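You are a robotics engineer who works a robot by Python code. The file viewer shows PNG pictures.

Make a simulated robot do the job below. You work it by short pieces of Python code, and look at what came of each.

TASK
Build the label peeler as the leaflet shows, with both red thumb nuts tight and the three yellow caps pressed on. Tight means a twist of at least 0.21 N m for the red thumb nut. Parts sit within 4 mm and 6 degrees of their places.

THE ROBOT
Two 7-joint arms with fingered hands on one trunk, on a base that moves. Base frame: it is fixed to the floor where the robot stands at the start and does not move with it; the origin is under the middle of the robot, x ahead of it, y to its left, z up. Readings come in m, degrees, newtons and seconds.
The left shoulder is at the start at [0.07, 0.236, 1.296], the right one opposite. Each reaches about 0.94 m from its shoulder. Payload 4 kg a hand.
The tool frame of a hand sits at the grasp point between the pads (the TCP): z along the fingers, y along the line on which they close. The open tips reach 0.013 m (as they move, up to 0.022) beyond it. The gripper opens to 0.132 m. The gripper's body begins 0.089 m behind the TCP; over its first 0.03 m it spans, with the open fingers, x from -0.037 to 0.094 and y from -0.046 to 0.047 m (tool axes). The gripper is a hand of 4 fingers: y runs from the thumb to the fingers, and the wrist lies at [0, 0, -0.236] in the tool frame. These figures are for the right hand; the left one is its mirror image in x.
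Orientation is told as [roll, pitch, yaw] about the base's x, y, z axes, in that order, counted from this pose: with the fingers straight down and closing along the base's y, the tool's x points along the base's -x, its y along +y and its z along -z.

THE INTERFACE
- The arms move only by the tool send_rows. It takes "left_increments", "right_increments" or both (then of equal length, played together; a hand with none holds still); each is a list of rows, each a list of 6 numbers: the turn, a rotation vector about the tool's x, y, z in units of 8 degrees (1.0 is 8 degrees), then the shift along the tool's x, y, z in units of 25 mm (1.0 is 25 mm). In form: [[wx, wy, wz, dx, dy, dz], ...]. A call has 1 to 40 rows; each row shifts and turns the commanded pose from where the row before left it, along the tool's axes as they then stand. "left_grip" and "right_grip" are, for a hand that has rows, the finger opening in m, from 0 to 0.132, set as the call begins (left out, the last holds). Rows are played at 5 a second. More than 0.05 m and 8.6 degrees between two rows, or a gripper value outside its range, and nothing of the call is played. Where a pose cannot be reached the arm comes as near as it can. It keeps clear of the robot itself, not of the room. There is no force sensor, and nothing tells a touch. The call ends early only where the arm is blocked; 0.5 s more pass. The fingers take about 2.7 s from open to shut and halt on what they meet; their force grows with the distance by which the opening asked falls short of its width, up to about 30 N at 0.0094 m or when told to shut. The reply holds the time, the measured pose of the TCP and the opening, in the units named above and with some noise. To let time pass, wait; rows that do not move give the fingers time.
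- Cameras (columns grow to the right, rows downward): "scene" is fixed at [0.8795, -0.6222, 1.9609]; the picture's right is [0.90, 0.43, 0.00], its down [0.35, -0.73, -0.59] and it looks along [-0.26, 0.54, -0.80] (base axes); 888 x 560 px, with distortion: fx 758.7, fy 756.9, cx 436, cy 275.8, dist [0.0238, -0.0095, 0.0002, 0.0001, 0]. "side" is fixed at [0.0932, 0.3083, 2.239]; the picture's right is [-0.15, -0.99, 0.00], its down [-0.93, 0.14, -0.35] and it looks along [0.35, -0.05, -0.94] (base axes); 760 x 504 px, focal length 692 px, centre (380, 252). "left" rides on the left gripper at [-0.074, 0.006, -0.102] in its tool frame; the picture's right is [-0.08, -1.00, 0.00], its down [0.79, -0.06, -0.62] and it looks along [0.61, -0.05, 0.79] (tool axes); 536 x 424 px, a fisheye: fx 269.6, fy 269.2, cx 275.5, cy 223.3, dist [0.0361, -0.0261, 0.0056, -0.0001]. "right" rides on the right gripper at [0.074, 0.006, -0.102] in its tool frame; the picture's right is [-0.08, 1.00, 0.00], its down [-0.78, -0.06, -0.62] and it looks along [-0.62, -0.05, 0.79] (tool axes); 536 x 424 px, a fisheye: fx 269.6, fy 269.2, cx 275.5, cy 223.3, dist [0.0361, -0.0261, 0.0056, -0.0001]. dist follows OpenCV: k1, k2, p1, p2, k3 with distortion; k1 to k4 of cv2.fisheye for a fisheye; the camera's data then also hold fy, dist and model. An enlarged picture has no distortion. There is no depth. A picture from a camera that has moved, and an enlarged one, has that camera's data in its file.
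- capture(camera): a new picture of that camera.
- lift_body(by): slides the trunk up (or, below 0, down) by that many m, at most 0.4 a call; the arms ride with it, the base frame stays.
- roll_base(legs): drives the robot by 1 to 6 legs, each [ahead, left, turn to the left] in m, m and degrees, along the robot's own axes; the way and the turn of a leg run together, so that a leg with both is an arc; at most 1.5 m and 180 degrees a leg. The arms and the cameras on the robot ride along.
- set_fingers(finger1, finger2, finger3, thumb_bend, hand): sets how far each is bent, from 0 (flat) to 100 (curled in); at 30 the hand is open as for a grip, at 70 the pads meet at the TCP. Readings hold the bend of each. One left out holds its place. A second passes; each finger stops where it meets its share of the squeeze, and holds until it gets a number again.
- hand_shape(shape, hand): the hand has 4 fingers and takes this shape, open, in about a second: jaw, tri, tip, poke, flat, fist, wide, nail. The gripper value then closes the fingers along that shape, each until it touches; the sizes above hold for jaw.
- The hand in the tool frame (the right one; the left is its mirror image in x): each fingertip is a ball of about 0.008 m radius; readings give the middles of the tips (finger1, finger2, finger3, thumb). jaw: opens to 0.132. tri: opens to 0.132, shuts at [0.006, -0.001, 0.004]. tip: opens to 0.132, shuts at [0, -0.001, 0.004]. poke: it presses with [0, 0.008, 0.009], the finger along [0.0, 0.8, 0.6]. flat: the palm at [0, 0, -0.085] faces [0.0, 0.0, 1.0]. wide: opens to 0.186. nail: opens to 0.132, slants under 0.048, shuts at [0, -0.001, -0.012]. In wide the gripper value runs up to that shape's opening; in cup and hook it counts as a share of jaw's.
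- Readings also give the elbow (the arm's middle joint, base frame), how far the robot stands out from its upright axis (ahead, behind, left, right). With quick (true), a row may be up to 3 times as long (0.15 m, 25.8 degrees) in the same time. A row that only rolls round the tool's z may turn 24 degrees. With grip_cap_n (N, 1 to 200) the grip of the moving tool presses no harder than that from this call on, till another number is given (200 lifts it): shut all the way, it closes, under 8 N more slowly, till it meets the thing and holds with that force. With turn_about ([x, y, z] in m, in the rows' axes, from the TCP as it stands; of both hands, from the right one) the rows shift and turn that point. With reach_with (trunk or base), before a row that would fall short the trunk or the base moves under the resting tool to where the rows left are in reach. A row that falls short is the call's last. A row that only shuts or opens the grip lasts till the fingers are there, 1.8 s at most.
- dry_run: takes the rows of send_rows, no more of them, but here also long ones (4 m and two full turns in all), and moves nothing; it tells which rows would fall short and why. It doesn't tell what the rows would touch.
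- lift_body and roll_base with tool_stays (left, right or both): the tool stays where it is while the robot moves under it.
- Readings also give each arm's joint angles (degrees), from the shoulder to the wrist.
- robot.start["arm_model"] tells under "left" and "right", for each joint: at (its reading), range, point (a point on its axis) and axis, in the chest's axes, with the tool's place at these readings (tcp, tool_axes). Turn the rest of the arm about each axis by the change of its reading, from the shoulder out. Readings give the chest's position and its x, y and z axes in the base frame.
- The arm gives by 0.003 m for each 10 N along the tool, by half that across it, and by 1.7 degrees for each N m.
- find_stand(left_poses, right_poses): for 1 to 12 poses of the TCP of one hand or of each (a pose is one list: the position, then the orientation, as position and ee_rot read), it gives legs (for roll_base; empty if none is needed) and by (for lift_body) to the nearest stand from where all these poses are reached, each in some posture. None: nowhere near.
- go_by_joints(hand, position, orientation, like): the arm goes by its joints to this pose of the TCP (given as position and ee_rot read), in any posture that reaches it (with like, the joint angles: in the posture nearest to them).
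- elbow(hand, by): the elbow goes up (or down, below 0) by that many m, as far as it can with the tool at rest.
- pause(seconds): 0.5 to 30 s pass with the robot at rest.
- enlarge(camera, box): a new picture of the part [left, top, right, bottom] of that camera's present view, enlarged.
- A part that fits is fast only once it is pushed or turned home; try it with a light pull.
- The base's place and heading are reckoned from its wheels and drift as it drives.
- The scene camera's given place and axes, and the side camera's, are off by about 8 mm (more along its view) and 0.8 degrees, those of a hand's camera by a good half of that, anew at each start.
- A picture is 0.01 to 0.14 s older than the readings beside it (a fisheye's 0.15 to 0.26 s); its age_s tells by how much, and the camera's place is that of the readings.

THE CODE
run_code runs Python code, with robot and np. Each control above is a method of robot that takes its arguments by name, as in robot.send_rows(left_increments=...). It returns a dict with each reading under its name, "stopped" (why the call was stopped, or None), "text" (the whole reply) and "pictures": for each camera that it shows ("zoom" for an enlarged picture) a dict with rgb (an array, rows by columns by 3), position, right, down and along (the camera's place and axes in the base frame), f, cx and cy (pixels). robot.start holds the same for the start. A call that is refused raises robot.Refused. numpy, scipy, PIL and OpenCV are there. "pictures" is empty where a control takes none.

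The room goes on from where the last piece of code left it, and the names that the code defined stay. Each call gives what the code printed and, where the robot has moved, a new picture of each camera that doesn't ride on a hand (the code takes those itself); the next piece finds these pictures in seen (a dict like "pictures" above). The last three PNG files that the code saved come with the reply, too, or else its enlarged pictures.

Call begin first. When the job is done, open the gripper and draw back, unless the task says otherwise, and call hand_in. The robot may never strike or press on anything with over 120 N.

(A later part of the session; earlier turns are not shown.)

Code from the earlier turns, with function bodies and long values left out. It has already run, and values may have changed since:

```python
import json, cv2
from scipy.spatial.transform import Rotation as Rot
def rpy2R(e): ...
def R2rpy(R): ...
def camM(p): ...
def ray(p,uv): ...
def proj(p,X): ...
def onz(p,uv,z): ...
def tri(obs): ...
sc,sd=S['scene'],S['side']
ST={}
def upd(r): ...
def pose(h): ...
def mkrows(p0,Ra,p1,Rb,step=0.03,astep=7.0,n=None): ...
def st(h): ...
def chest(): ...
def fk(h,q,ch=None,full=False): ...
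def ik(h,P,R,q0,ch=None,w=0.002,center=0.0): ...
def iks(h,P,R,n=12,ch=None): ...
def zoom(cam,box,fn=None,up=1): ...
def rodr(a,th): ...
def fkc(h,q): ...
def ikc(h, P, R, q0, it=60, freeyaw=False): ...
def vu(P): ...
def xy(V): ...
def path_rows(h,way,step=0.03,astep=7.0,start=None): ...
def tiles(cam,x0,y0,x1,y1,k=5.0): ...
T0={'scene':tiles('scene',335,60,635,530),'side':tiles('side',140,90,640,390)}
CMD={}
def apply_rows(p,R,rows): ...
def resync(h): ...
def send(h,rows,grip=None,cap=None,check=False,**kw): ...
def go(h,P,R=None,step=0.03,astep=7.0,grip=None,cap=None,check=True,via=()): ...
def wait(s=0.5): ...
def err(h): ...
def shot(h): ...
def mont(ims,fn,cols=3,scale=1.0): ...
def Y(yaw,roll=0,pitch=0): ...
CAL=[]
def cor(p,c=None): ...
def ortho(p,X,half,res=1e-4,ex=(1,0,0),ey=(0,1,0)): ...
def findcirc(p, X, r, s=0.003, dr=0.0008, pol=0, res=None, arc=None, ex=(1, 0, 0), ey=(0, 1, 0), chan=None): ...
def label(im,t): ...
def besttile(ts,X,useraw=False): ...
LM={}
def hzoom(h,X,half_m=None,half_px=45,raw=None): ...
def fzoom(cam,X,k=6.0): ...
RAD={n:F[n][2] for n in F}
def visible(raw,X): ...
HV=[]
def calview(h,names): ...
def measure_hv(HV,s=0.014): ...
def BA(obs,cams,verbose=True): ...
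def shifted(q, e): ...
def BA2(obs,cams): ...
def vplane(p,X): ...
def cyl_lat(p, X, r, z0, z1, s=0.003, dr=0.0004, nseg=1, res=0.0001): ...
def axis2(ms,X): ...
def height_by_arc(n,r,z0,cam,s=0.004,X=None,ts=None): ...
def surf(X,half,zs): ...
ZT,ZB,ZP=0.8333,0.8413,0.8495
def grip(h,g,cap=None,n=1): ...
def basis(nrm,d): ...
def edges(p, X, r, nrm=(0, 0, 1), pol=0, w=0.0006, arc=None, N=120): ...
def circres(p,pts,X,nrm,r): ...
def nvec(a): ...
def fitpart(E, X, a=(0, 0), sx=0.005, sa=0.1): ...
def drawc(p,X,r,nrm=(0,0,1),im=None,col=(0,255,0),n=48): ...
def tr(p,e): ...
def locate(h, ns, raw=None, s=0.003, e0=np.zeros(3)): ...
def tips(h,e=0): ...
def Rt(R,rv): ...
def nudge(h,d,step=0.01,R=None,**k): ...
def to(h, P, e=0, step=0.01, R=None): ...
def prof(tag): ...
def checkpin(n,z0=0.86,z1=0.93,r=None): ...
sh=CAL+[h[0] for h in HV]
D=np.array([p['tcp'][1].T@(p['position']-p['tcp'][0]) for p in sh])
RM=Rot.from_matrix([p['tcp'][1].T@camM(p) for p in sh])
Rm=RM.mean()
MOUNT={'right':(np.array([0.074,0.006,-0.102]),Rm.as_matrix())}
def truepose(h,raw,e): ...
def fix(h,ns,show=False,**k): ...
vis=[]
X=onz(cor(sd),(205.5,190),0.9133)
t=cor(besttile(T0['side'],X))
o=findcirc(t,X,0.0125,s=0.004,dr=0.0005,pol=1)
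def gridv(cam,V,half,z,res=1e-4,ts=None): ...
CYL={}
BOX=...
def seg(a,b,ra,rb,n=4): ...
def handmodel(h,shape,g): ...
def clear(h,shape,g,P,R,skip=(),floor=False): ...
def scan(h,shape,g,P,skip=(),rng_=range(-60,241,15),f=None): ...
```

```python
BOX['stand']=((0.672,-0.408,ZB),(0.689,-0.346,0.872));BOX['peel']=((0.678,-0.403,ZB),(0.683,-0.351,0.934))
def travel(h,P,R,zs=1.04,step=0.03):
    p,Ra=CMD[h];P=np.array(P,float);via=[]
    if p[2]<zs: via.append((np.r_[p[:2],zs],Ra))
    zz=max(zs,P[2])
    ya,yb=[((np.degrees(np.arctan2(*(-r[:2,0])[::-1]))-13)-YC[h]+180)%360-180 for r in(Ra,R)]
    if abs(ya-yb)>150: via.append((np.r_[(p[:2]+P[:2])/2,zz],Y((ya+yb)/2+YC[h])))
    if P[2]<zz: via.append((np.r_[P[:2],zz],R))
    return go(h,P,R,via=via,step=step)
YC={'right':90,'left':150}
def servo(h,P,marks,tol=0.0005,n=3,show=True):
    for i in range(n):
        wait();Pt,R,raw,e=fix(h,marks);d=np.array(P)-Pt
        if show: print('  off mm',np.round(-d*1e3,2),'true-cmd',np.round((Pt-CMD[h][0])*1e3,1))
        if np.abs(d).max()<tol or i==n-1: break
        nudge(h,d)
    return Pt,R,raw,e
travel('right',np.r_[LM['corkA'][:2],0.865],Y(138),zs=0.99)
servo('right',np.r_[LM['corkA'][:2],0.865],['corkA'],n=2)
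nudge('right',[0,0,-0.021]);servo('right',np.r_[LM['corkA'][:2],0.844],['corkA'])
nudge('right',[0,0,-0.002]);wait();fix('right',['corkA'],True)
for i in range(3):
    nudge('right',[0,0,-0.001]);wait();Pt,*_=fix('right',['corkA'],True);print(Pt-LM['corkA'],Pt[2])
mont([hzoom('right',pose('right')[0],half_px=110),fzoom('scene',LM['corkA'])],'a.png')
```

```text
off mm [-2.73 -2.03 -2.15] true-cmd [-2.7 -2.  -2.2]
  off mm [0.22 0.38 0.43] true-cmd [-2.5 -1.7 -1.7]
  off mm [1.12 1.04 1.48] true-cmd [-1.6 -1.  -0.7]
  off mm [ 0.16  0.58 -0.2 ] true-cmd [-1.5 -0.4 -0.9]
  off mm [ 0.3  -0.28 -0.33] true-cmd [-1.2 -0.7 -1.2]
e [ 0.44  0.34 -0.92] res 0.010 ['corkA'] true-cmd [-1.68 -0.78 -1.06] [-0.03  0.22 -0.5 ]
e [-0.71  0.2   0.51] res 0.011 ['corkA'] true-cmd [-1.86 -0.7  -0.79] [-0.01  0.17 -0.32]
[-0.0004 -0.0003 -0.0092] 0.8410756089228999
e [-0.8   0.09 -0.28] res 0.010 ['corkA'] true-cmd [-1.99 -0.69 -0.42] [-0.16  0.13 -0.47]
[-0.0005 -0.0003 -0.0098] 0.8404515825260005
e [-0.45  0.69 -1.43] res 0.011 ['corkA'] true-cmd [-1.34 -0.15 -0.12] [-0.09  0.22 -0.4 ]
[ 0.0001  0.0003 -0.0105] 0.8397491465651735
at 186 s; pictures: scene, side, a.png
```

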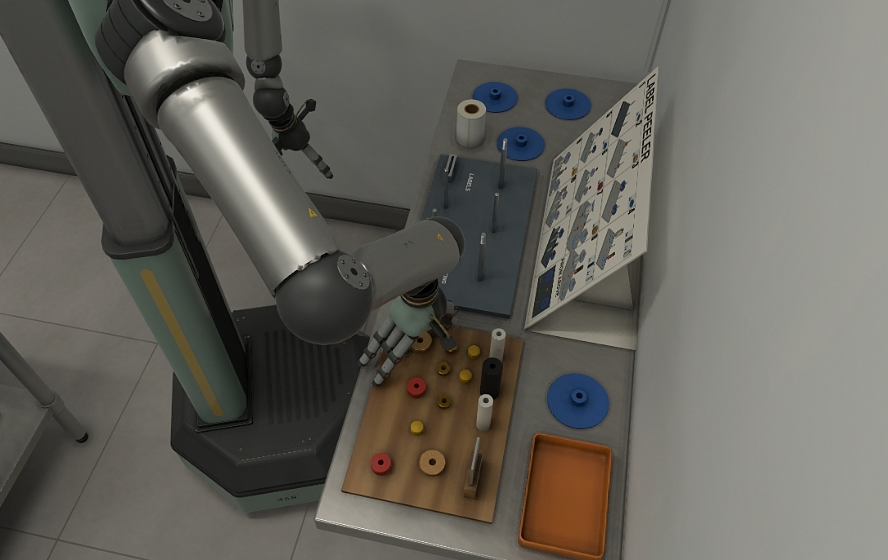

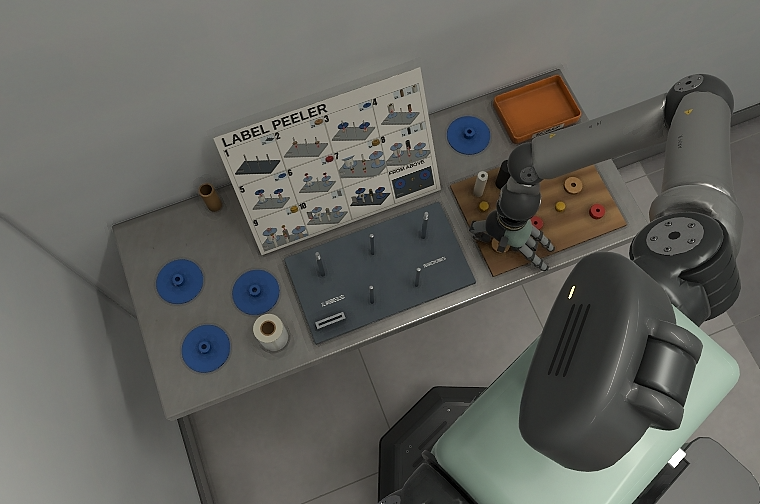

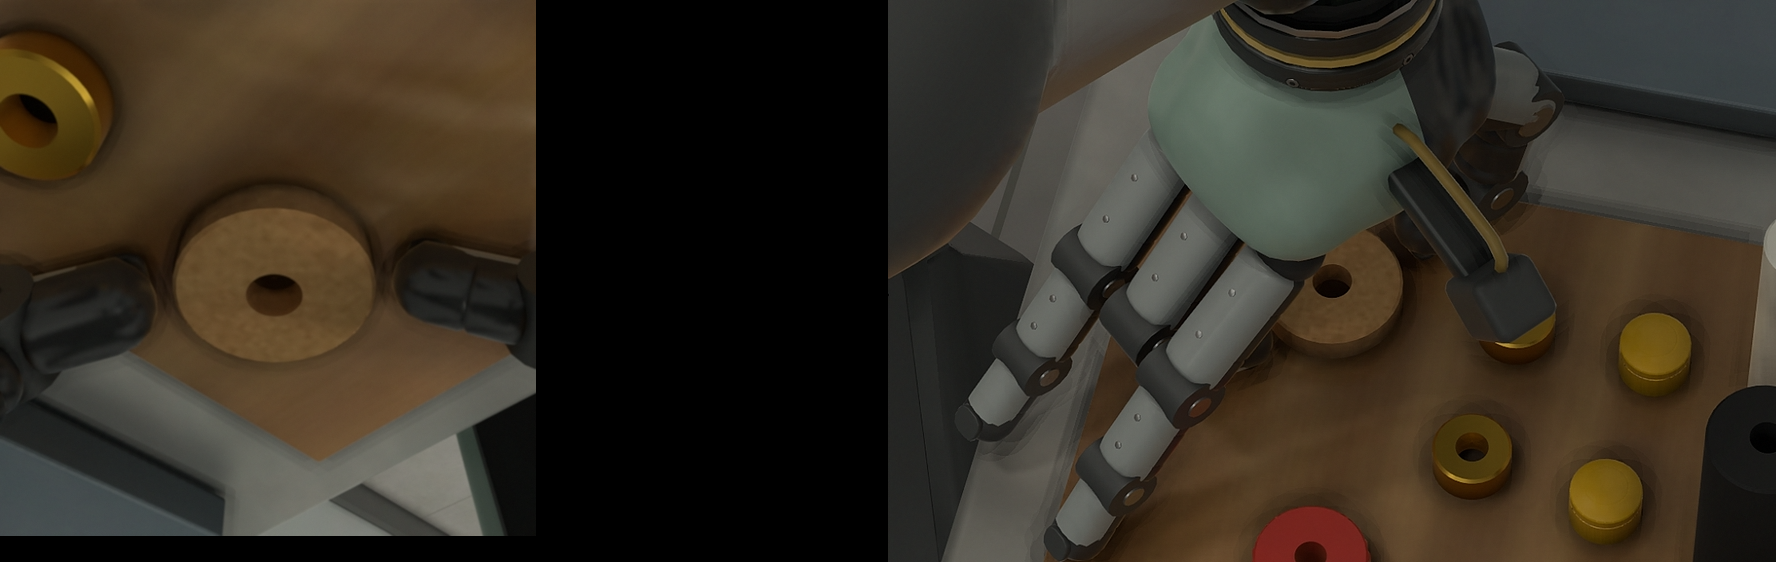

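```python
grip('right',0.0,cap=6,n=3);wait();print(ST['right_finger_gap'],ST['right_fingertips'])
HELD={}
def heldfit(h,r,guess,s=0.004,outer=None,raw=None,pol=1,a0=None):
    # pose of the held part's top hole in the tool frame, from the hand camera
    raw=raw or shot(h);P,R=truepose(h,raw,0);X=P+R@np.array(guess)
    z=cor(hzoom(h,X,half_px=45 if not outer else max(45,outer[0]/0.13*300),raw=raw))
    nr=np.array([0,0,1.]) if a0 is None else R@a0
    ex,ey=basis(nr,X-z['position'])
    o=findcirc(z,X,r,s=s,dr=0.0004,pol=pol,ex=ex,ey=ey);X=z['position']+(o['X']-z['position'])*r/o['r'];a=nr[:2]/nr[2]
    for it in range(3):
        E=[(z,edges(z,X,r,nvec(a),pol=pol,w=0.0005),r,0)]
        if outer and it: E.append((z,edges(z,X+nvec(a)*outer[1],outer[0],nvec(a),w=0.0004,arc=(200,340)),outer[0],outer[1]))
        X,a,m=fitpart(E,X,a)
    vis=drawc(z,X,r,nvec(a))
    if outer: vis=drawc(z,X+nvec(a)*outer[1],outer[0],nvec(a),vis)
    HELD[h]=(R.T@(X-P),R.T@nvec(a))
    print('held at',np.round(HELD[h][0]*1e3,2),'tilt(tool x,y) deg',np.round(np.degrees(HELD[h][1][:2]),2),'world tilt',np.round(np.degrees(a),2),'res %.3f'%m)
    return vis
v1=heldfit('right',0.0055,(0,0,-0.0105))
nudge('right',[0,0,0.024],step=0.008);wait();v2=heldfit('right',0.0055,HELD['right'][0]);print(ST['right_finger_gap'])
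wait(3);v3=heldfit('right',0.0055,HELD['right'][0])
mont([v1,v2,hzoom('right',pose('right')[0],half_px=110)],'a.png')
```

```text
0.0342 [[0.0225, 0.0945, -0.0058], [-0.0008, 0.0249, -0.0118], [-0.0234, 0.0803, 0.0019], [-0.0003, -0.0267, -0.0124]]
held at [ -0.46  -0.18 -10.27] tilt(tool x,y) deg [-0.63 -1.25] world tilt [0.58 2.19] res 0.001
held at [-0.71  0.39 -8.43] tilt(tool x,y) deg [-5.18 -1.65] world tilt [-3.53  4.08] res 0.124
0.0035
held at [-0.32  2.36 -4.57] tilt(tool x,y) deg [-0.86  5.7 ] world tilt [-3.38 -4.48] res 0.179
at 194 s; pictures: scene, side, a.png
```

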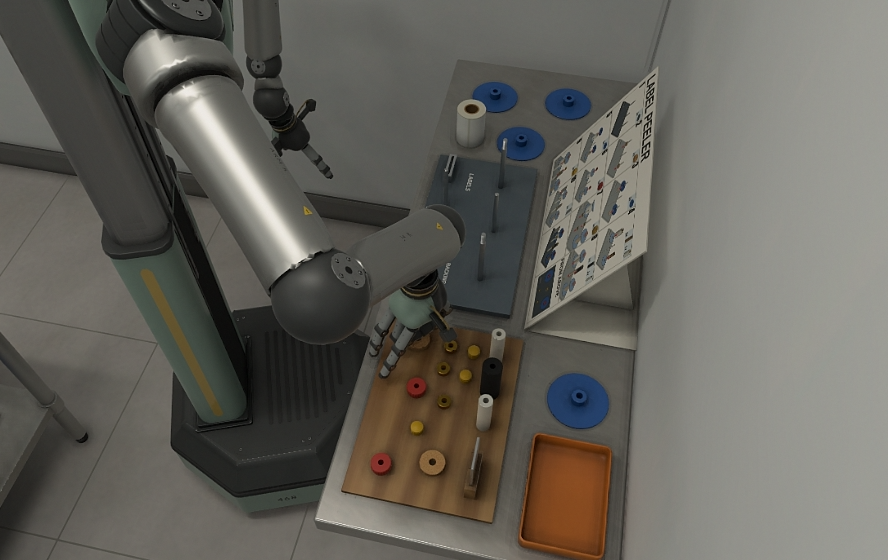

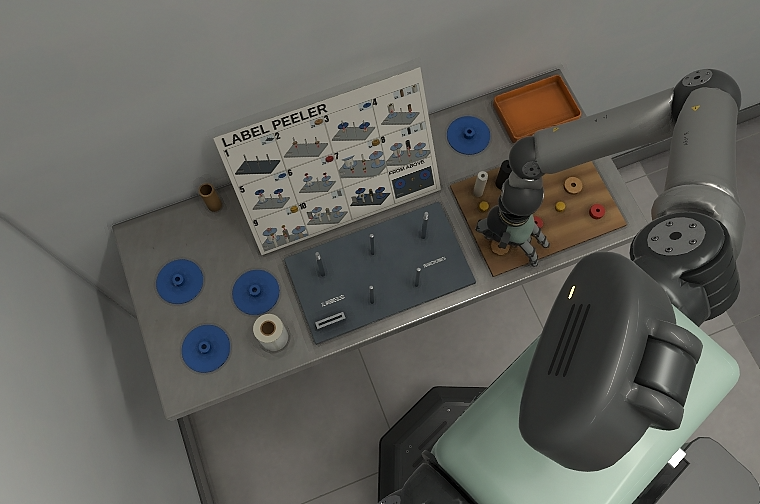

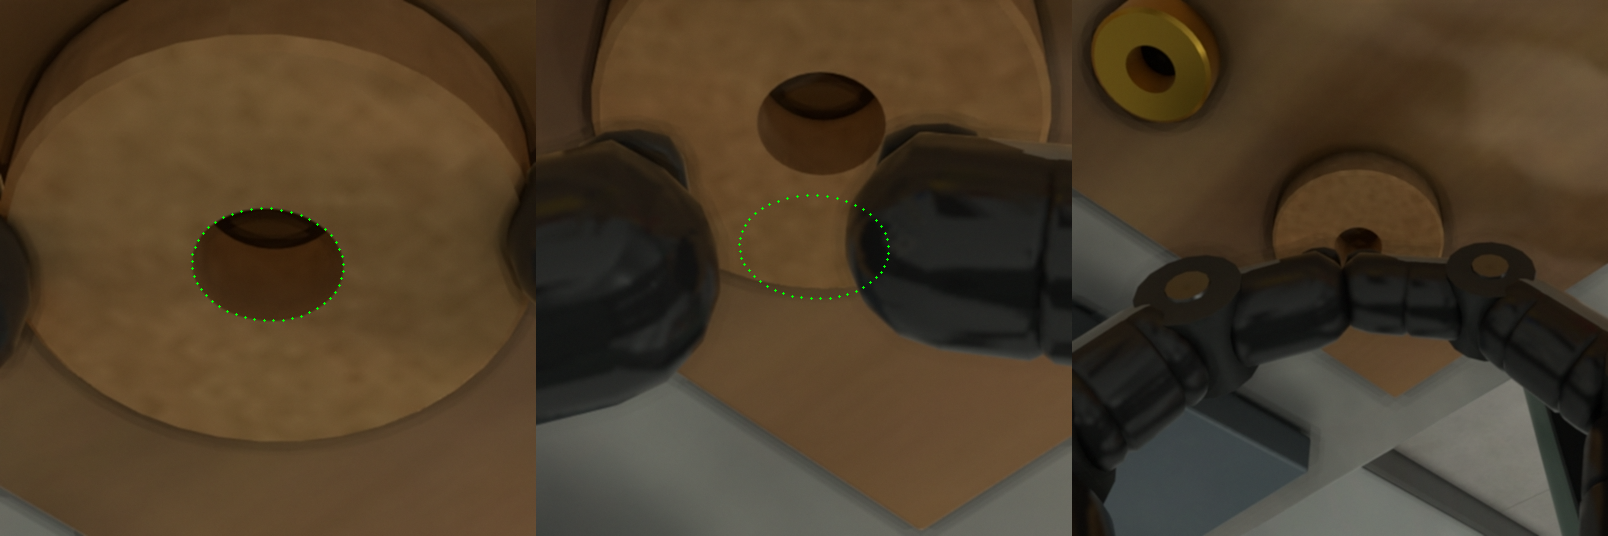

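```python
print(ST['right_finger_gap'],ST['right_fingertips'],ST['right_bend'])
nudge('right',[0,0,0.02])
grip('right',0.046,cap=200);wait();print(ST['right_finger_gap'],ST['right_fingertips'],ST['right_bend'])
for g in(0.036,0.03,0.02,0.01):
    grip('right',g);wait();print(g,ST['right_finger_gap'],ST['right_fingertips'],ST['right_bend'])
grip('right',0.046);wait()
def refind(n,cams=('scene','side'),s=0.004,X=None,show=True):
    X=LM[n] if X is None else X;out=[];vis=[]
    for cam in cams:
        t=cor(fzoom(cam,X));o=findcirc(t,X,RAD[n],s=s,dr=0.0003,pol=1);out.append((t,o));vis.append(label(o['vis'],'%s %s %.2f'%(n,cam,o['inl'])))
        if show: print(n,cam,np.round((o['X']-X)*1e3,2),o['inl'])
    return out,vis
out,vis=refind('corkA');mont(vis,'a.png')
```

```text
0.0002 [[0.023, 0.0895, -0.0007], [-0.0002, 0.0047, -0.0112], [-0.0226, 0.0771, 0.0047], [0.0001, -0.0092, -0.0122]] [15.0, 76.0, 27.0, 88.0]
0.0437 [[0.0231, 0.1041, -0.0117], [0.0002, 0.0306, -0.0111], [-0.0228, 0.1006, -0.0108], [0.0003, -0.0332, -0.0128]] [1.0, 60.0, 2.0, 42.0]
0.036 0.0356 [[0.0232, 0.0999, -0.0104], [0.0002, 0.0259, -0.0106], [-0.0231, 0.1016, -0.0127], [0.0004, -0.027, -0.0124]] [2.0, 64.0, 1.0, 46.0]
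0.03 0.0293 [[0.0235, 0.0987, -0.009], [0.0, 0.0222, -0.0111], [-0.0225, 0.0992, -0.0092], [-0.0006, -0.0241, -0.013]] [4.0, 66.0, 4.0, 50.0]
0.02 0.0204 [[0.0232, 0.1002, -0.0096], [0.0002, 0.0166, -0.0112], [-0.0228, 0.1034, -0.0122], [-0.0005, -0.0193, -0.0133]] [4.0, 70.0, 0.0, 53.0]
0.01 0.01 [[0.0231, 0.0991, -0.0095], [0.0007, 0.0133, -0.0113], [-0.0228, 0.1034, -0.0122], [-0.0003, -0.014, -0.012]] [3.0, 72.0, 0.0, 57.0]
corkA scene [-4.43  2.29  0.  ] 1.0
corkA side [-4.54  2.25  0.  ] 0.9583333333333334
at 205 s; pictures: scene, side, a.png
```

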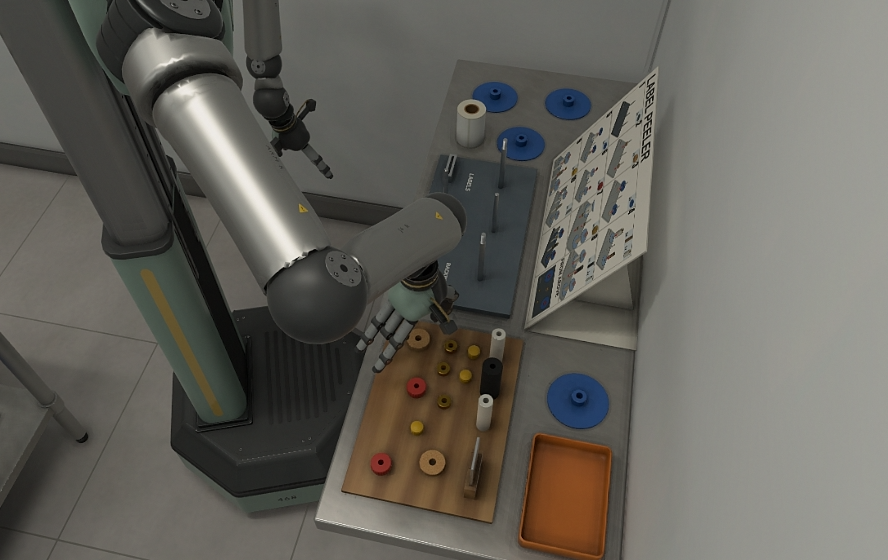

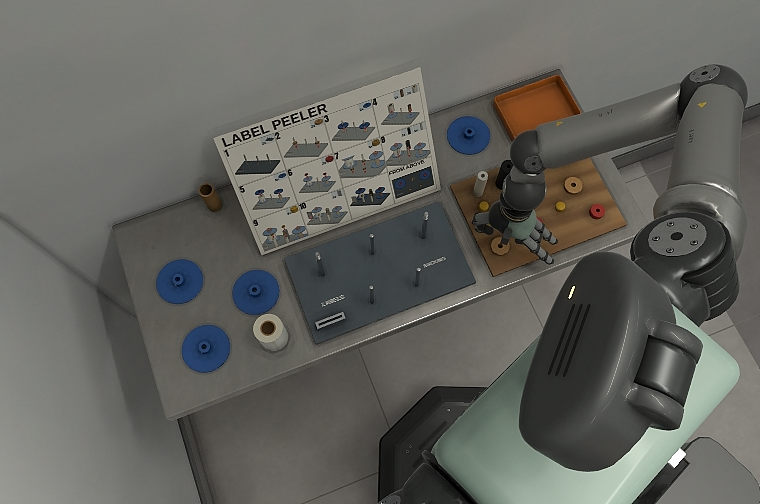

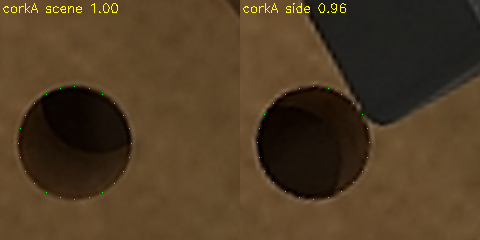

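```python
LM['corkA']=np.r_[(out[0][1]['X'][:2]+out[1][1]['X'][:2])/2,0.8503];CYL['corkA']=(LM['corkA'][:2].copy(),.02,ZB,.8503)
go('right',np.r_[LM['corkA'][:2],0.865]+[0.0018,0.001,0.001],Y(135))
servo('right',np.r_[LM['corkA'][:2],0.865],['corkA'],n=2)
nudge('right',[0,0,-0.022]);servo('right',np.r_[LM['corkA'][:2],0.843],['corkA'])
nudge('right',[0,0,-0.002])
for i in range(4):
    nudge('right',[0,0,-0.001]);wait();Pt,*_=fix('right',['corkA'],True);print(Pt-LM['corkA'],Pt[2],ST['right_fingertips'])
mont([hzoom('right',pose('right')[0],half_px=110),fzoom('scene',LM['corkA'])],'a.png')
```

```text
off mm [0.26 0.79 0.98] true-cmd [-1.5 -0.2 -0. ]
  off mm [ 0.75  0.07 -0.07] true-cmd [-0.8 -0.1 -0.1]
  off mm [-0.09 -0.35  0.29] true-cmd [-1.6 -0.6  0.3]
e [-0.84  0.42 -1.9 ] res 0.006 ['corkA'] true-cmd [-1.64  0.15  0.17] [-0.03  0.2   0.11]
[-0.0001  0.0004 -0.0101] 0.8401949622818218 [[0.0231, 0.0991, -0.0095], [0.0006, 0.0316, -0.0111], [-0.0228, 0.1034, -0.0122], [-0.0002, -0.0313, -0.0132]]
e [-0.58  0.75 -1.11] res 0.009 ['corkA'] true-cmd [-1.83  0.12  0.38] [-0.16  0.22  0.14]
[-0.0003  0.0003 -0.0109] 0.8393999119883997 [[0.0233, 0.1035, -0.0129], [0.0006, 0.0316, -0.0111], [-0.0228, 0.1034, -0.0122], [-0.0002, -0.0313, -0.0132]]
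e [-0.34  0.76 -1.72] res 0.012 ['corkA'] true-cmd [-1.93 -0.31  0.84] [-0.21  0.23  0.19]
[-0.0004 -0.0001 -0.0114] 0.8388619926333827 [[0.0237, 0.1024, -0.0126], [0.0006, 0.0316, -0.0111], [-0.0228, 0.1034, -0.0122], [-0.0002, -0.033, -0.0128]]
e [-0.32  0.78 -1.71] res 0.012 ['corkA'] true-cmd [-1.64  0.19  1.73] [-0.1   0.12  0.2 ]
[-0.0001  0.0004 -0.0116] 0.8387482277921163 [[0.0237, 0.1024, -0.0126], [0.0006, 0.0316, -0.0111], [-0.0228, 0.1034, -0.0122], [0.0004, -0.0322, -0.0129]]
at 213 s; pictures: scene, side, a.png
```

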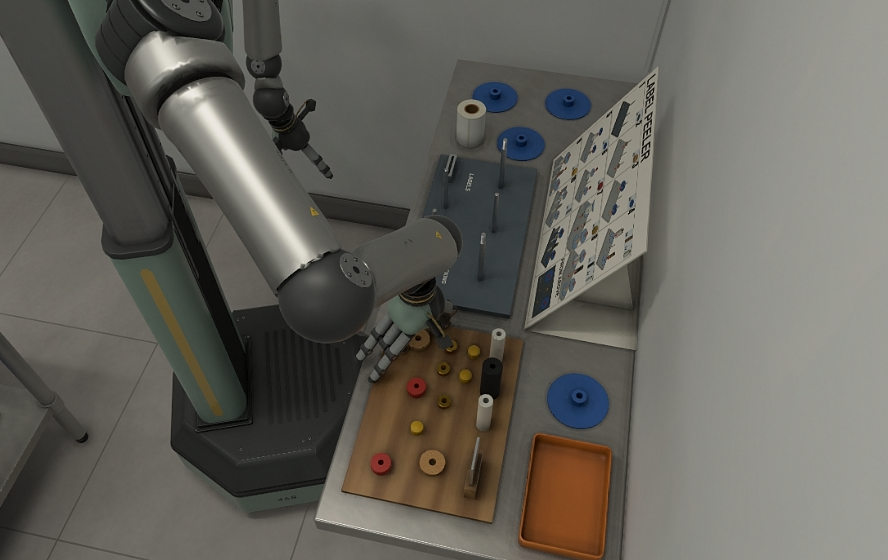

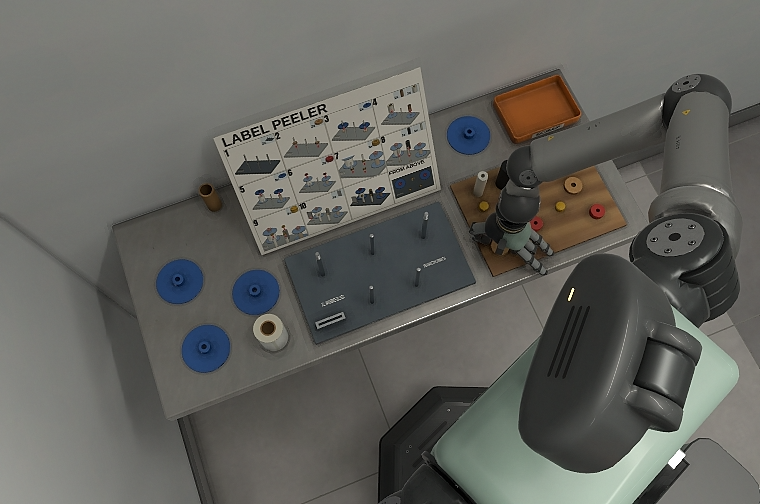

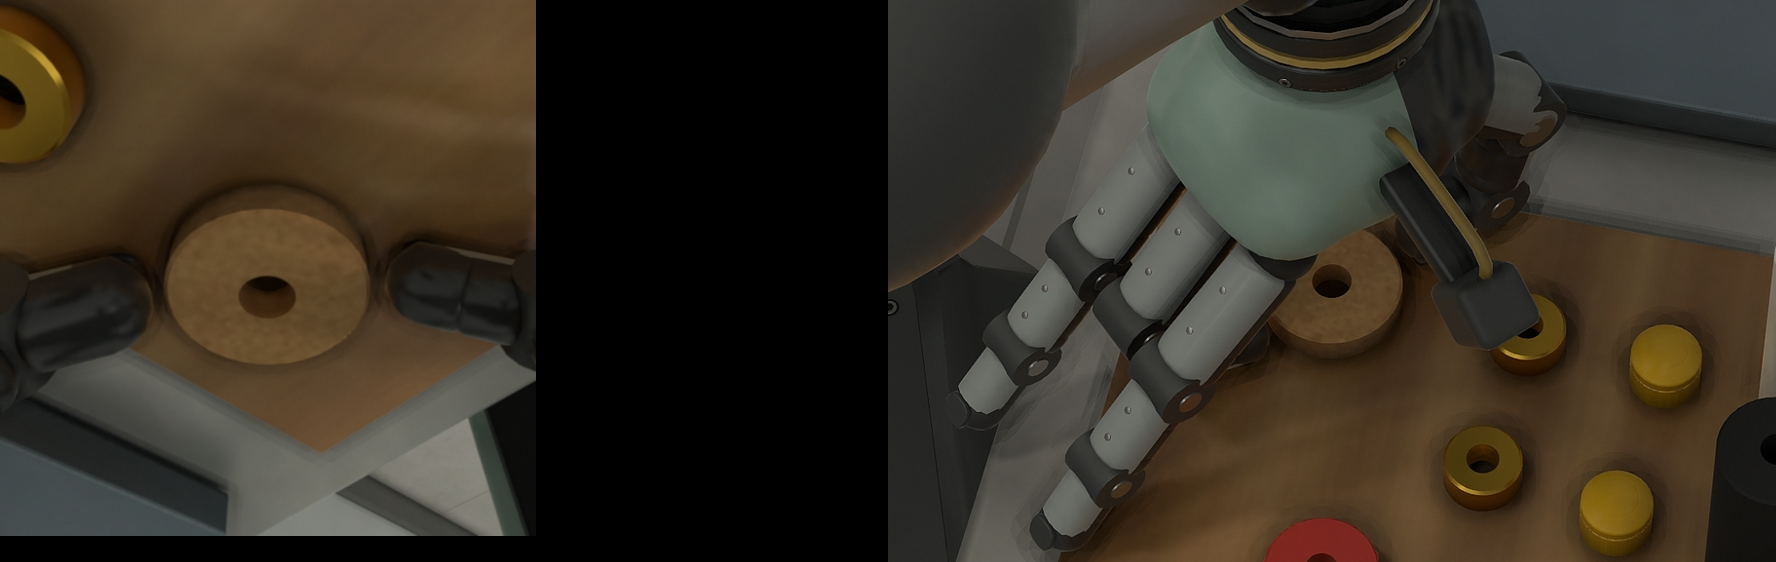

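```python
grip('right',0.034,n=3);wait();print(ST['right_finger_gap'],ST['right_fingertips'])
v1=heldfit('right',0.0055,(0,0,-0.0115));a=hzoom('right',pose('right')[0]+[0,0,.01],half_px=75)
nudge('right',[0,0,0.005],step=0.003);wait();print(ST['right_finger_gap'],ST['right_fingertips']);v2=heldfit('right',0.0055,HELD['right'][0])
wait(3);v3=heldfit('right',0.0055,HELD['right'][0]);print(ST['right_finger_gap'])
mont([v1,v2,v3,a,hzoom('right',pose('right')[0]+[0,0,.01],half_px=75)],'a.png')
```

```text
0.0348 [[0.0228, 0.098, -0.009], [0.0, 0.025, -0.011], [-0.0227, 0.0875, -0.0012], [0.0005, -0.0252, -0.0131]]
held at [  0.     0.31 -12.16] tilt(tool x,y) deg [-0.09  0.22] world tilt [0.22 0.49] res 0.001
0.0345 [[0.0231, 0.0962, -0.0072], [0.0, 0.025, -0.011], [-0.0232, 0.0938, -0.0054], [0.0002, -0.0263, -0.0127]]
held at [ -0.01   0.51 -11.07] tilt(tool x,y) deg [-0.28 -0.79] world tilt [0.35 0.96] res 0.000
held at [  0.04   0.35 -10.98] tilt(tool x,y) deg [-0.39 -1.1 ] world tilt [0.42 1.3 ] res 0.001
0.0345
at 219 s; pictures: scene, side, a.png
```

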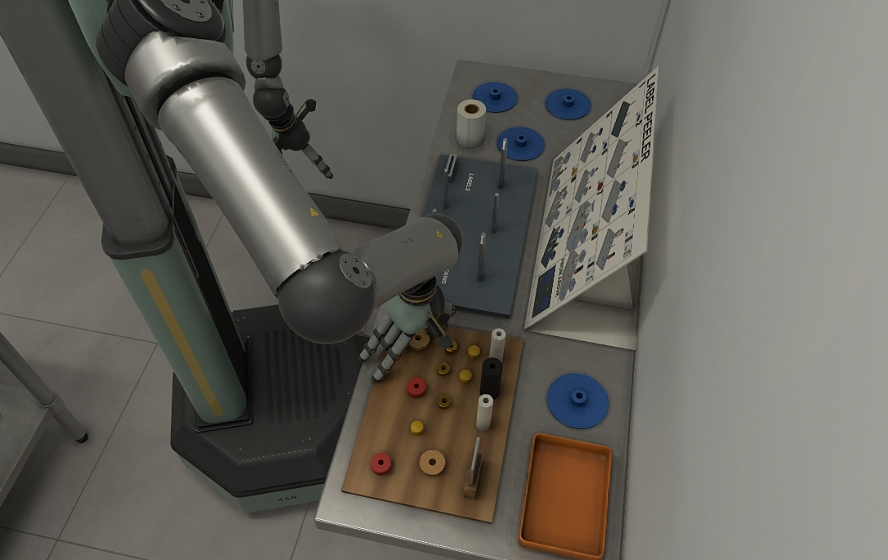

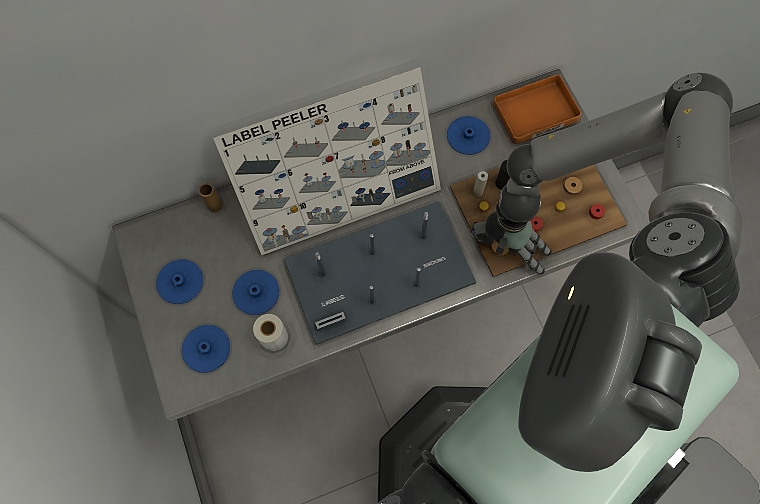

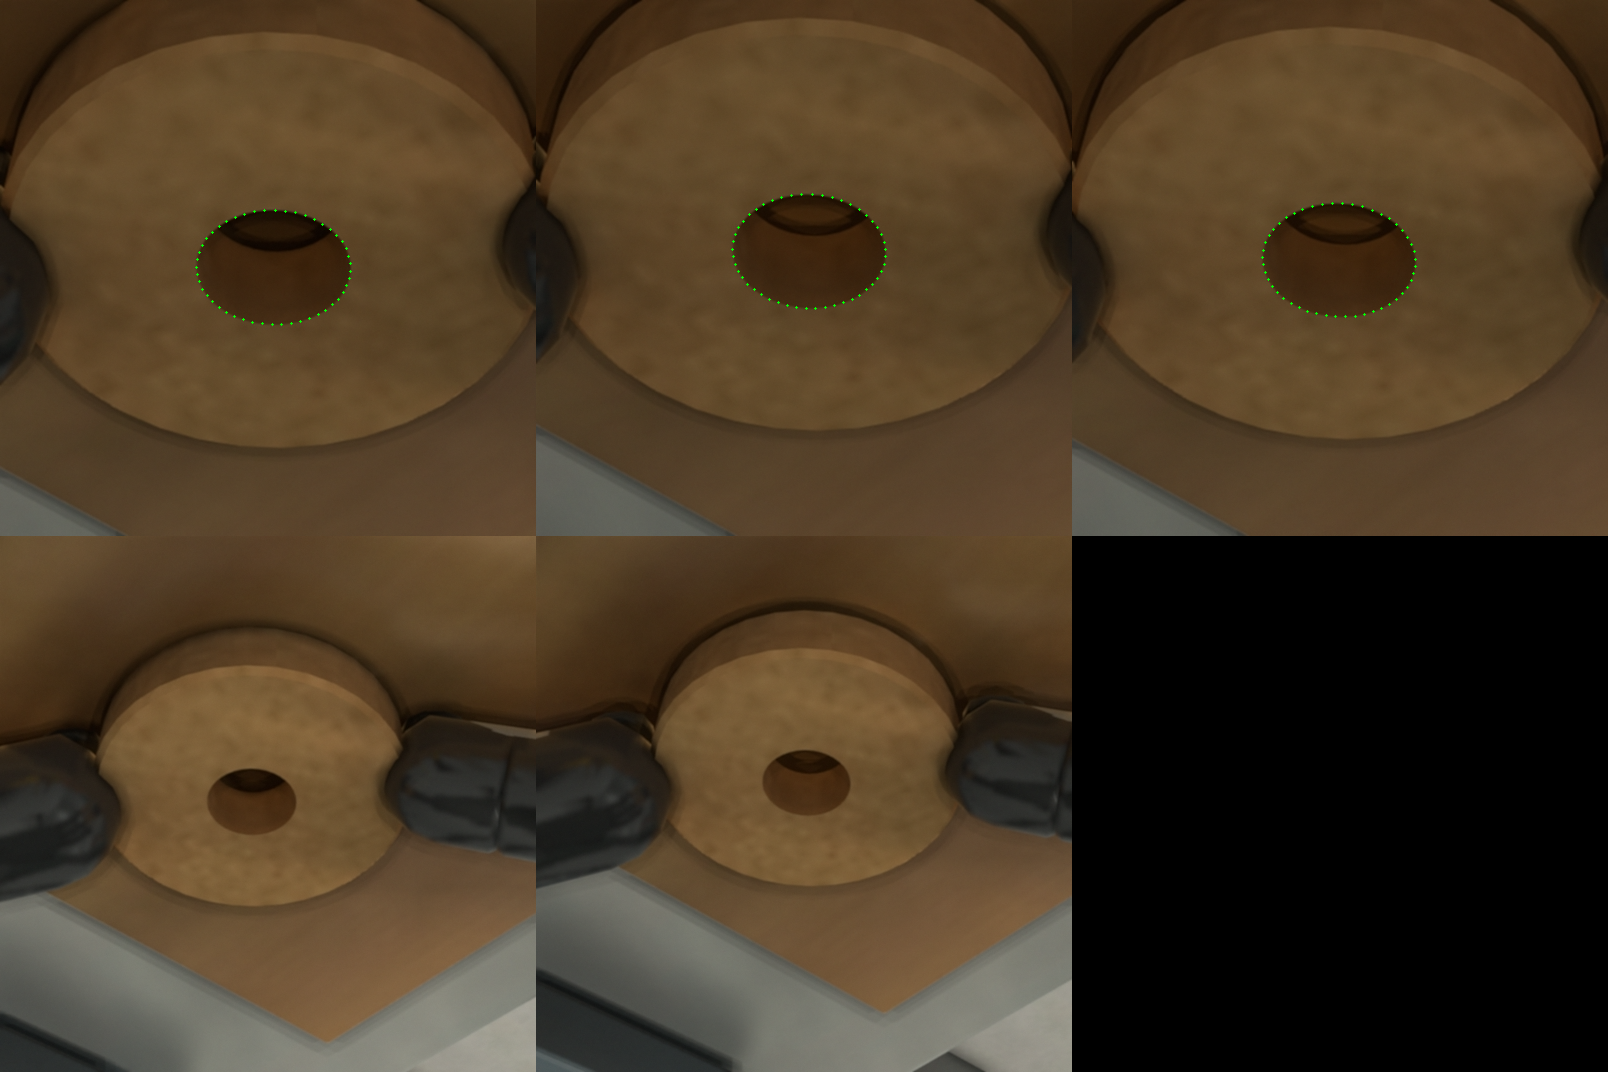

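```python
nudge('right',[0,0,0.012],step=0.004);wait();v1=heldfit('right',0.0055,HELD['right'][0]);print(ST['right_finger_gap'])
for i in range(3):
    wait(5);v2=heldfit('right',0.0055,HELD['right'][0])
mont([hzoom('right',pose('right')[0]+[0,0,.01],half_px=75),fzoom('scene',LM['corkA']+[0,0,.01])],'a.png')
```

```text
held at [  0.01   0.34 -10.95] tilt(tool x,y) deg [-0.26 -1.09] world tilt [0.63 1.21] res 0.001
0.0345
held at [  0.02   0.34 -10.95] tilt(tool x,y) deg [-0.28 -1.08] world tilt [0.61 1.21] res 0.001
held at [  0.04   0.35 -10.98] tilt(tool x,y) deg [-0.32 -1.07] world tilt [0.57 1.22] res 0.001
held at [  0.03   0.34 -10.97] tilt(tool x,y) deg [-0.28 -1.1 ] world tilt [0.61 1.23] res 0.000
at 235 s; pictures: scene, side, a.png
```

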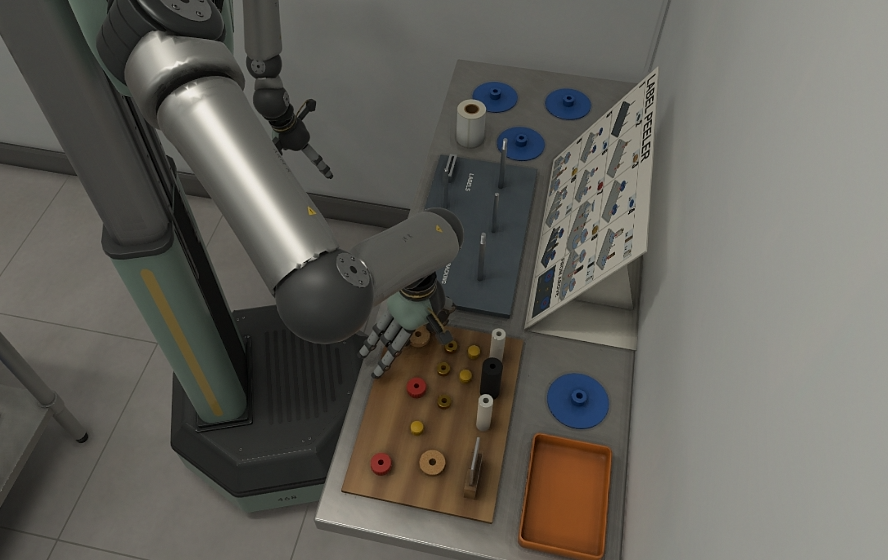

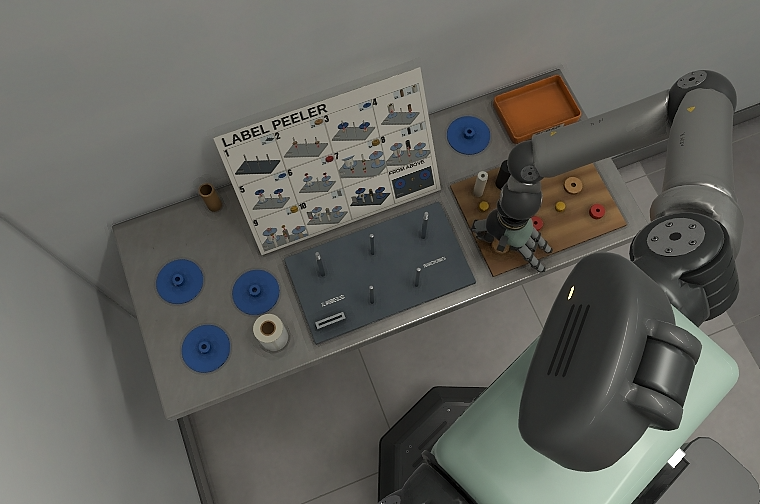

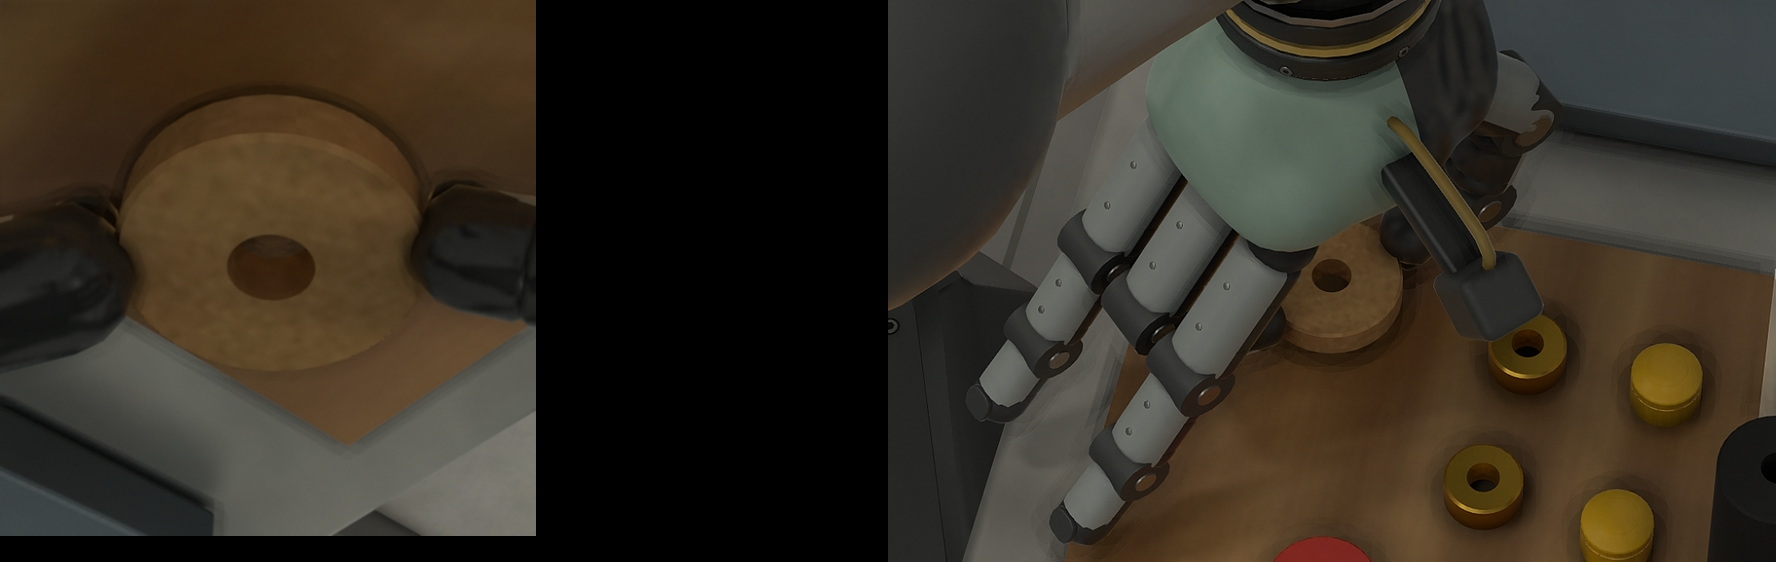

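```python
def level(h,R):
    # turn R slightly so that the held part's axis is vertical
    n=R@HELD[h][1];ax=np.cross(n,[0,0,1.]);return Rot.from_rotvec(ax).as_matrix()@R
PINR={'sB':.00495,'sL':.00495,'pM':.00395,'pR':.00395,'pL':.00395}
E0={'left':np.zeros(3),'right':np.zeros(3)}
def where(h,r,pins=(),marks=(),cams=('scene','side'),refit=True,fn='a.png',s=0.003,pol=1):
    # world place of the held part's top hole, from all cameras
    raw=shot(h);vis=[]
    if refit: vis.append(cv2.resize(heldfit(h,r,HELD[h][0],s=0.002,raw=raw,a0=HELD[h][1],pol=pol),(360,360)))
    P,R=truepose(h,raw,E0[h]);X0=P+R@HELD[h][0];nr=R@HELD[h][1];A=[np.eye(3)/0.0012];b=[np.zeros(3)];tags=['prior']*3
    for n,z0,z1 in pins:
        z=tr(cor(hzoom(h,np.r_[LM[n][:2],(z0+z1)/2]-E0[h],raw=raw)),E0[h]);ex,o,v=cyl_lat(z,LM[n],PINR[n],z0,z1,s=0.004,dr=0.0002,nseg=3)
        good=np.ptp(o[:,1])<4e-4;vis.append(label(cv2.resize(v,(360,360)),'%s %s'%(n,np.round(o[:,1]*1e3,2))))
        if good: A.append(ex[None]/1.5e-4);b.append([-np.median(o[:,1])/1.5e-4]);tags.append(n)
    if marks:
        e,v,m,used=locate(h,marks,raw,e0=E0[h]);vis+=[cv2.resize(x,(360,360)) for x in v];A.append(np.eye(3)/4e-4);b.append((e-E0[h])/4e-4);tags+=['marks']*3
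    for cam in cams:
        t=cor(fzoom(cam,X0));ex,ey=basis(nr,X0-t['position']);o=findcirc(t,X0,r,s=s,dr=0.00015,pol=pol,ex=ex,ey=ey)
        vis.append(label(cv2.resize(o['vis'],(360,360)),'%s %.2f sc %.1f'%(cam,o['inl'],o['score'])))
        if o['inl']>0.8 and o['score']>(0.9 if pol==1 and r!=.00451 else .5):
            d=ray(t,o['uv']);u=np.cross(d,[0,0,1]);u/=np.linalg.norm(u);w=np.cross(d,u);M=np.stack([u,w]);A.append(M/1e-4);b.append(M@(o['X']-X0)/1e-4);tags+=[cam]*2
    A=np.concatenate(A);b=np.concatenate(b);d=np.linalg.lstsq(A,b,rcond=None)[0];sg=np.sqrt(np.diag(np.linalg.inv(A.T@A)))
    print('  used',sorted(set(tags)),'e',np.round(d*1e3,2),'sig',np.round(sg*1e3,2),'chi',np.round((A@d-b)[3:],1))
    if fn: mont(vis,fn,5)
    return X0+d,nr
nudge('right',[0,0,0.05],step=0.012)
Rp=level('right',Y(60))
travel('right',np.r_[LM['sL'][:2],1.005]-Rp@HELD['right'][0],Rp,zs=1.02,step=0.02);wait()
X,nr=where('right',0.0055,pins=[('sL',0.88,0.93),('pL',0.88,0.92)]);print((X-LM['sL'])*1e3)
mont([shot('right'),fzoom('scene',X),fzoom('side',X)],'b.png',3,0.7);st('right')
```

```text
held at [ -0.08   0.29 -10.84] tilt(tool x,y) deg [-0.38 -1.32] world tilt [ 0.11 -0.14] res 0.000
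  used ['pL', 'prior', 'sL', 'scene'] e [-0.26 -0.06  1.1 ] sig [0.09 0.14 0.18] chi [ 1.   0.8 -0.4  0.1]
[-0.7926 -1.1513 26.6904]
right t 244.0 pos [0.5697, 0.3571, 0.9951] rot [-1.2, -0.4, 72.7] gap 0.0345 j [88.7, 4.4, -112.1, 75.4, -68.3, 2.8, 32.9] stopped None
at 244 s; pictures: scene, side, a.png, b.png
```

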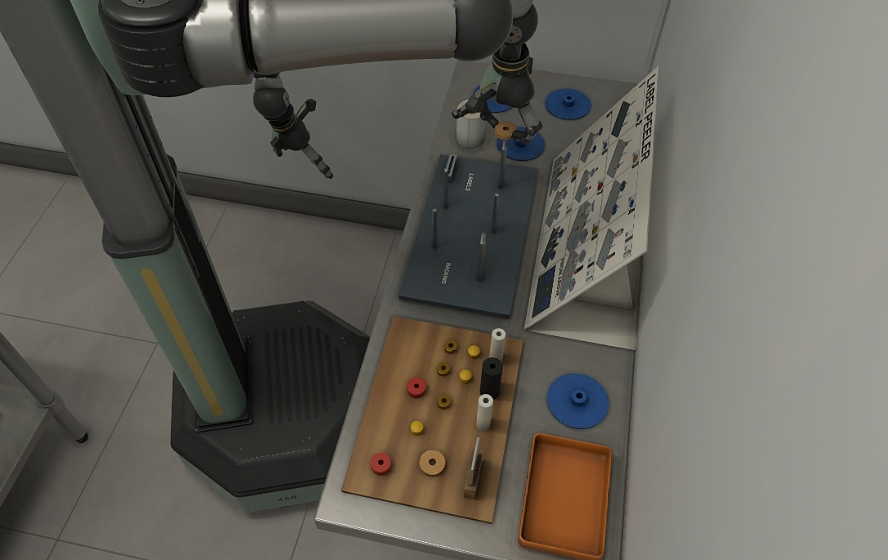

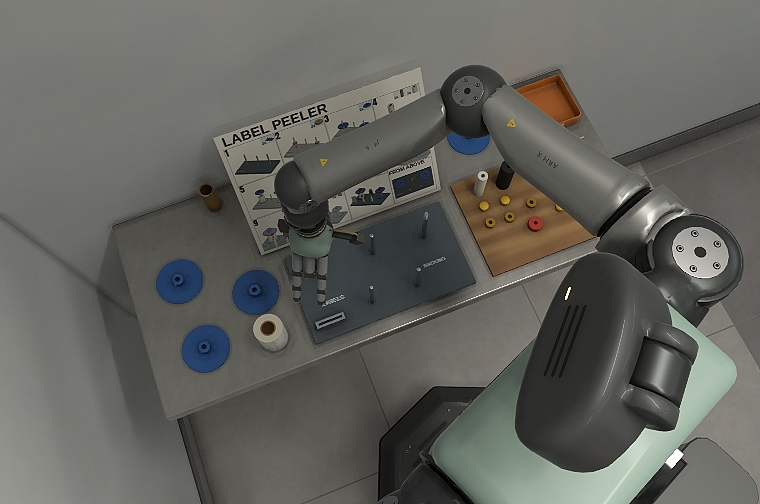

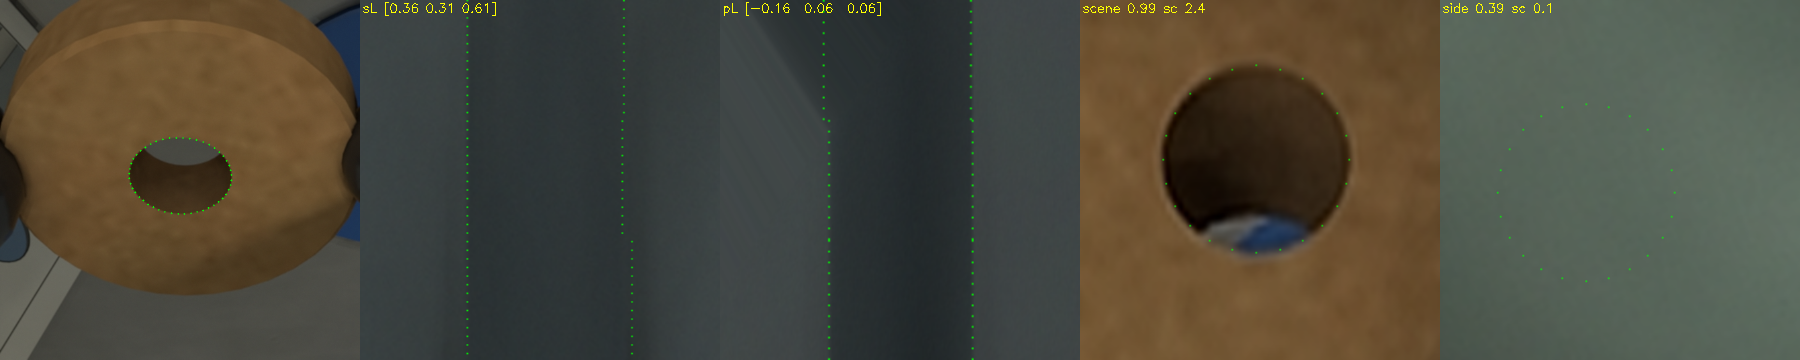

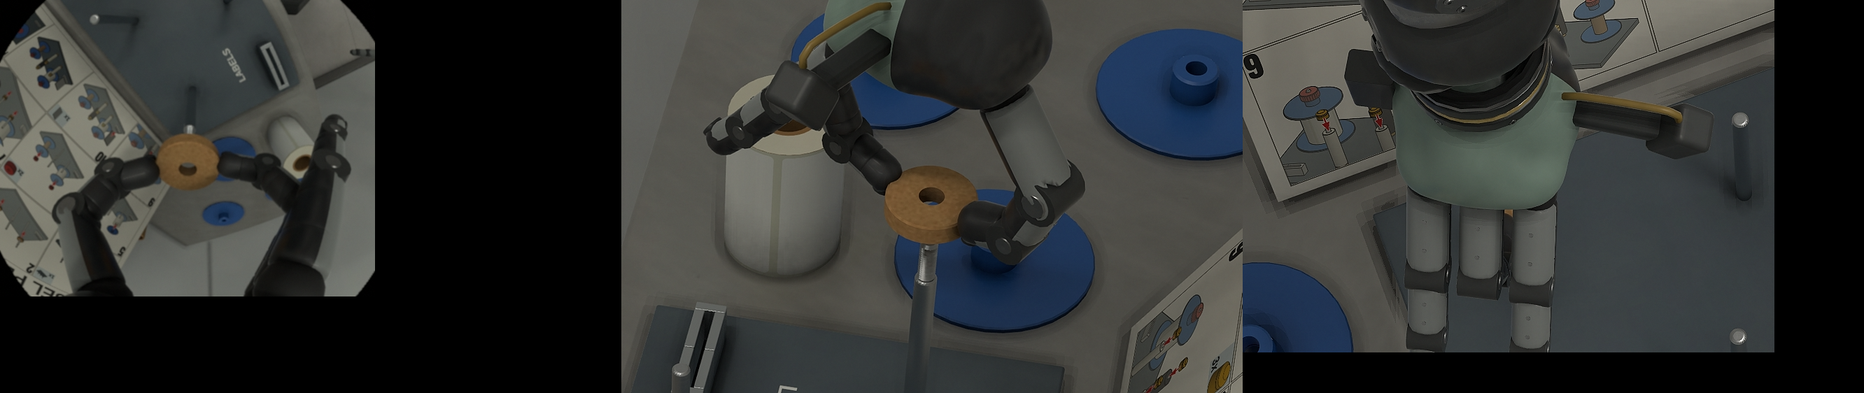

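```python
def align(h,pin,z,r,X,tol=0.0005,n=3,step=0.006,**k):
    T=np.r_[LM[pin][:2],z]
    for i in range(n):
        nudge(h,T-X,step=step);wait();X,nr=where(h,r,**k);print('off',np.round((X-T)*1e3,2),'z %.4f'%X[2])
        if np.linalg.norm((X-T)[:2])<tol and abs(X[2]-z)<0.002: break
    return X
kw=dict(pins=[('sL',0.88,0.93),('pL',0.88,0.92)],cams=('scene',))
X=align('right','sL',0.9895,0.0055,X,**kw)
X=align('right','sL',0.9785,0.0055,X,n=1,step=0.003,**kw)
mont([shot('right'),fzoom('scene',X)],'b.png',3,0.7)
```

```text
held at [ -0.04   0.29 -10.87] tilt(tool x,y) deg [-0.39 -1.27] world tilt [ 0.01 -0.15] res 0.001
  used ['pL', 'prior', 'sL', 'scene'] e [-0.53  0.93 -0.44] sig [0.09 0.14 0.18] chi [ 1.9  1.1 -0.8 -0. ]
off [-0.06 -0.54  0.87] z 0.9904
held at [ -0.05   0.29 -10.87] tilt(tool x,y) deg [-0.41 -1.31] world tilt [ 0.07 -0.13] res 0.001
  used ['pL', 'prior', 'sL', 'scene'] e [ 0.16  0.18 -0.45] sig [0.09 0.14 0.18] chi [ 1.1  0.7 -0.5 -0. ]
off [ 0.72  0.13 -0.08] z 0.9894
held at [ -0.03   0.29 -10.89] tilt(tool x,y) deg [-0.43 -1.35] world tilt [0.16 0.  ] res 0.001
  used ['pL', 'prior', 'sL', 'scene'] e [ 0.26  0.62 -0.83] sig [0.09 0.14 0.18] chi [ 0.9  0.4 -0.4 -0.1]
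off [-0.34  0.15 -0.2 ] z 0.9893
held at [ -0.11   0.28 -10.8 ] tilt(tool x,y) deg [-0.41 -1.33] world tilt [ 0.2  -0.05] res 0.001
  used ['pL', 'prior', 'sL', 'scene'] e [-0.54 -0.4  -0.79] sig [0.09 0.14 0.18] chi [ 0.6  0.4 -0.2 -0.1]
off [-0.1   0.15  0.35] z 0.9789
at 249 s; pictures: scene, side, a.png, b.png
```

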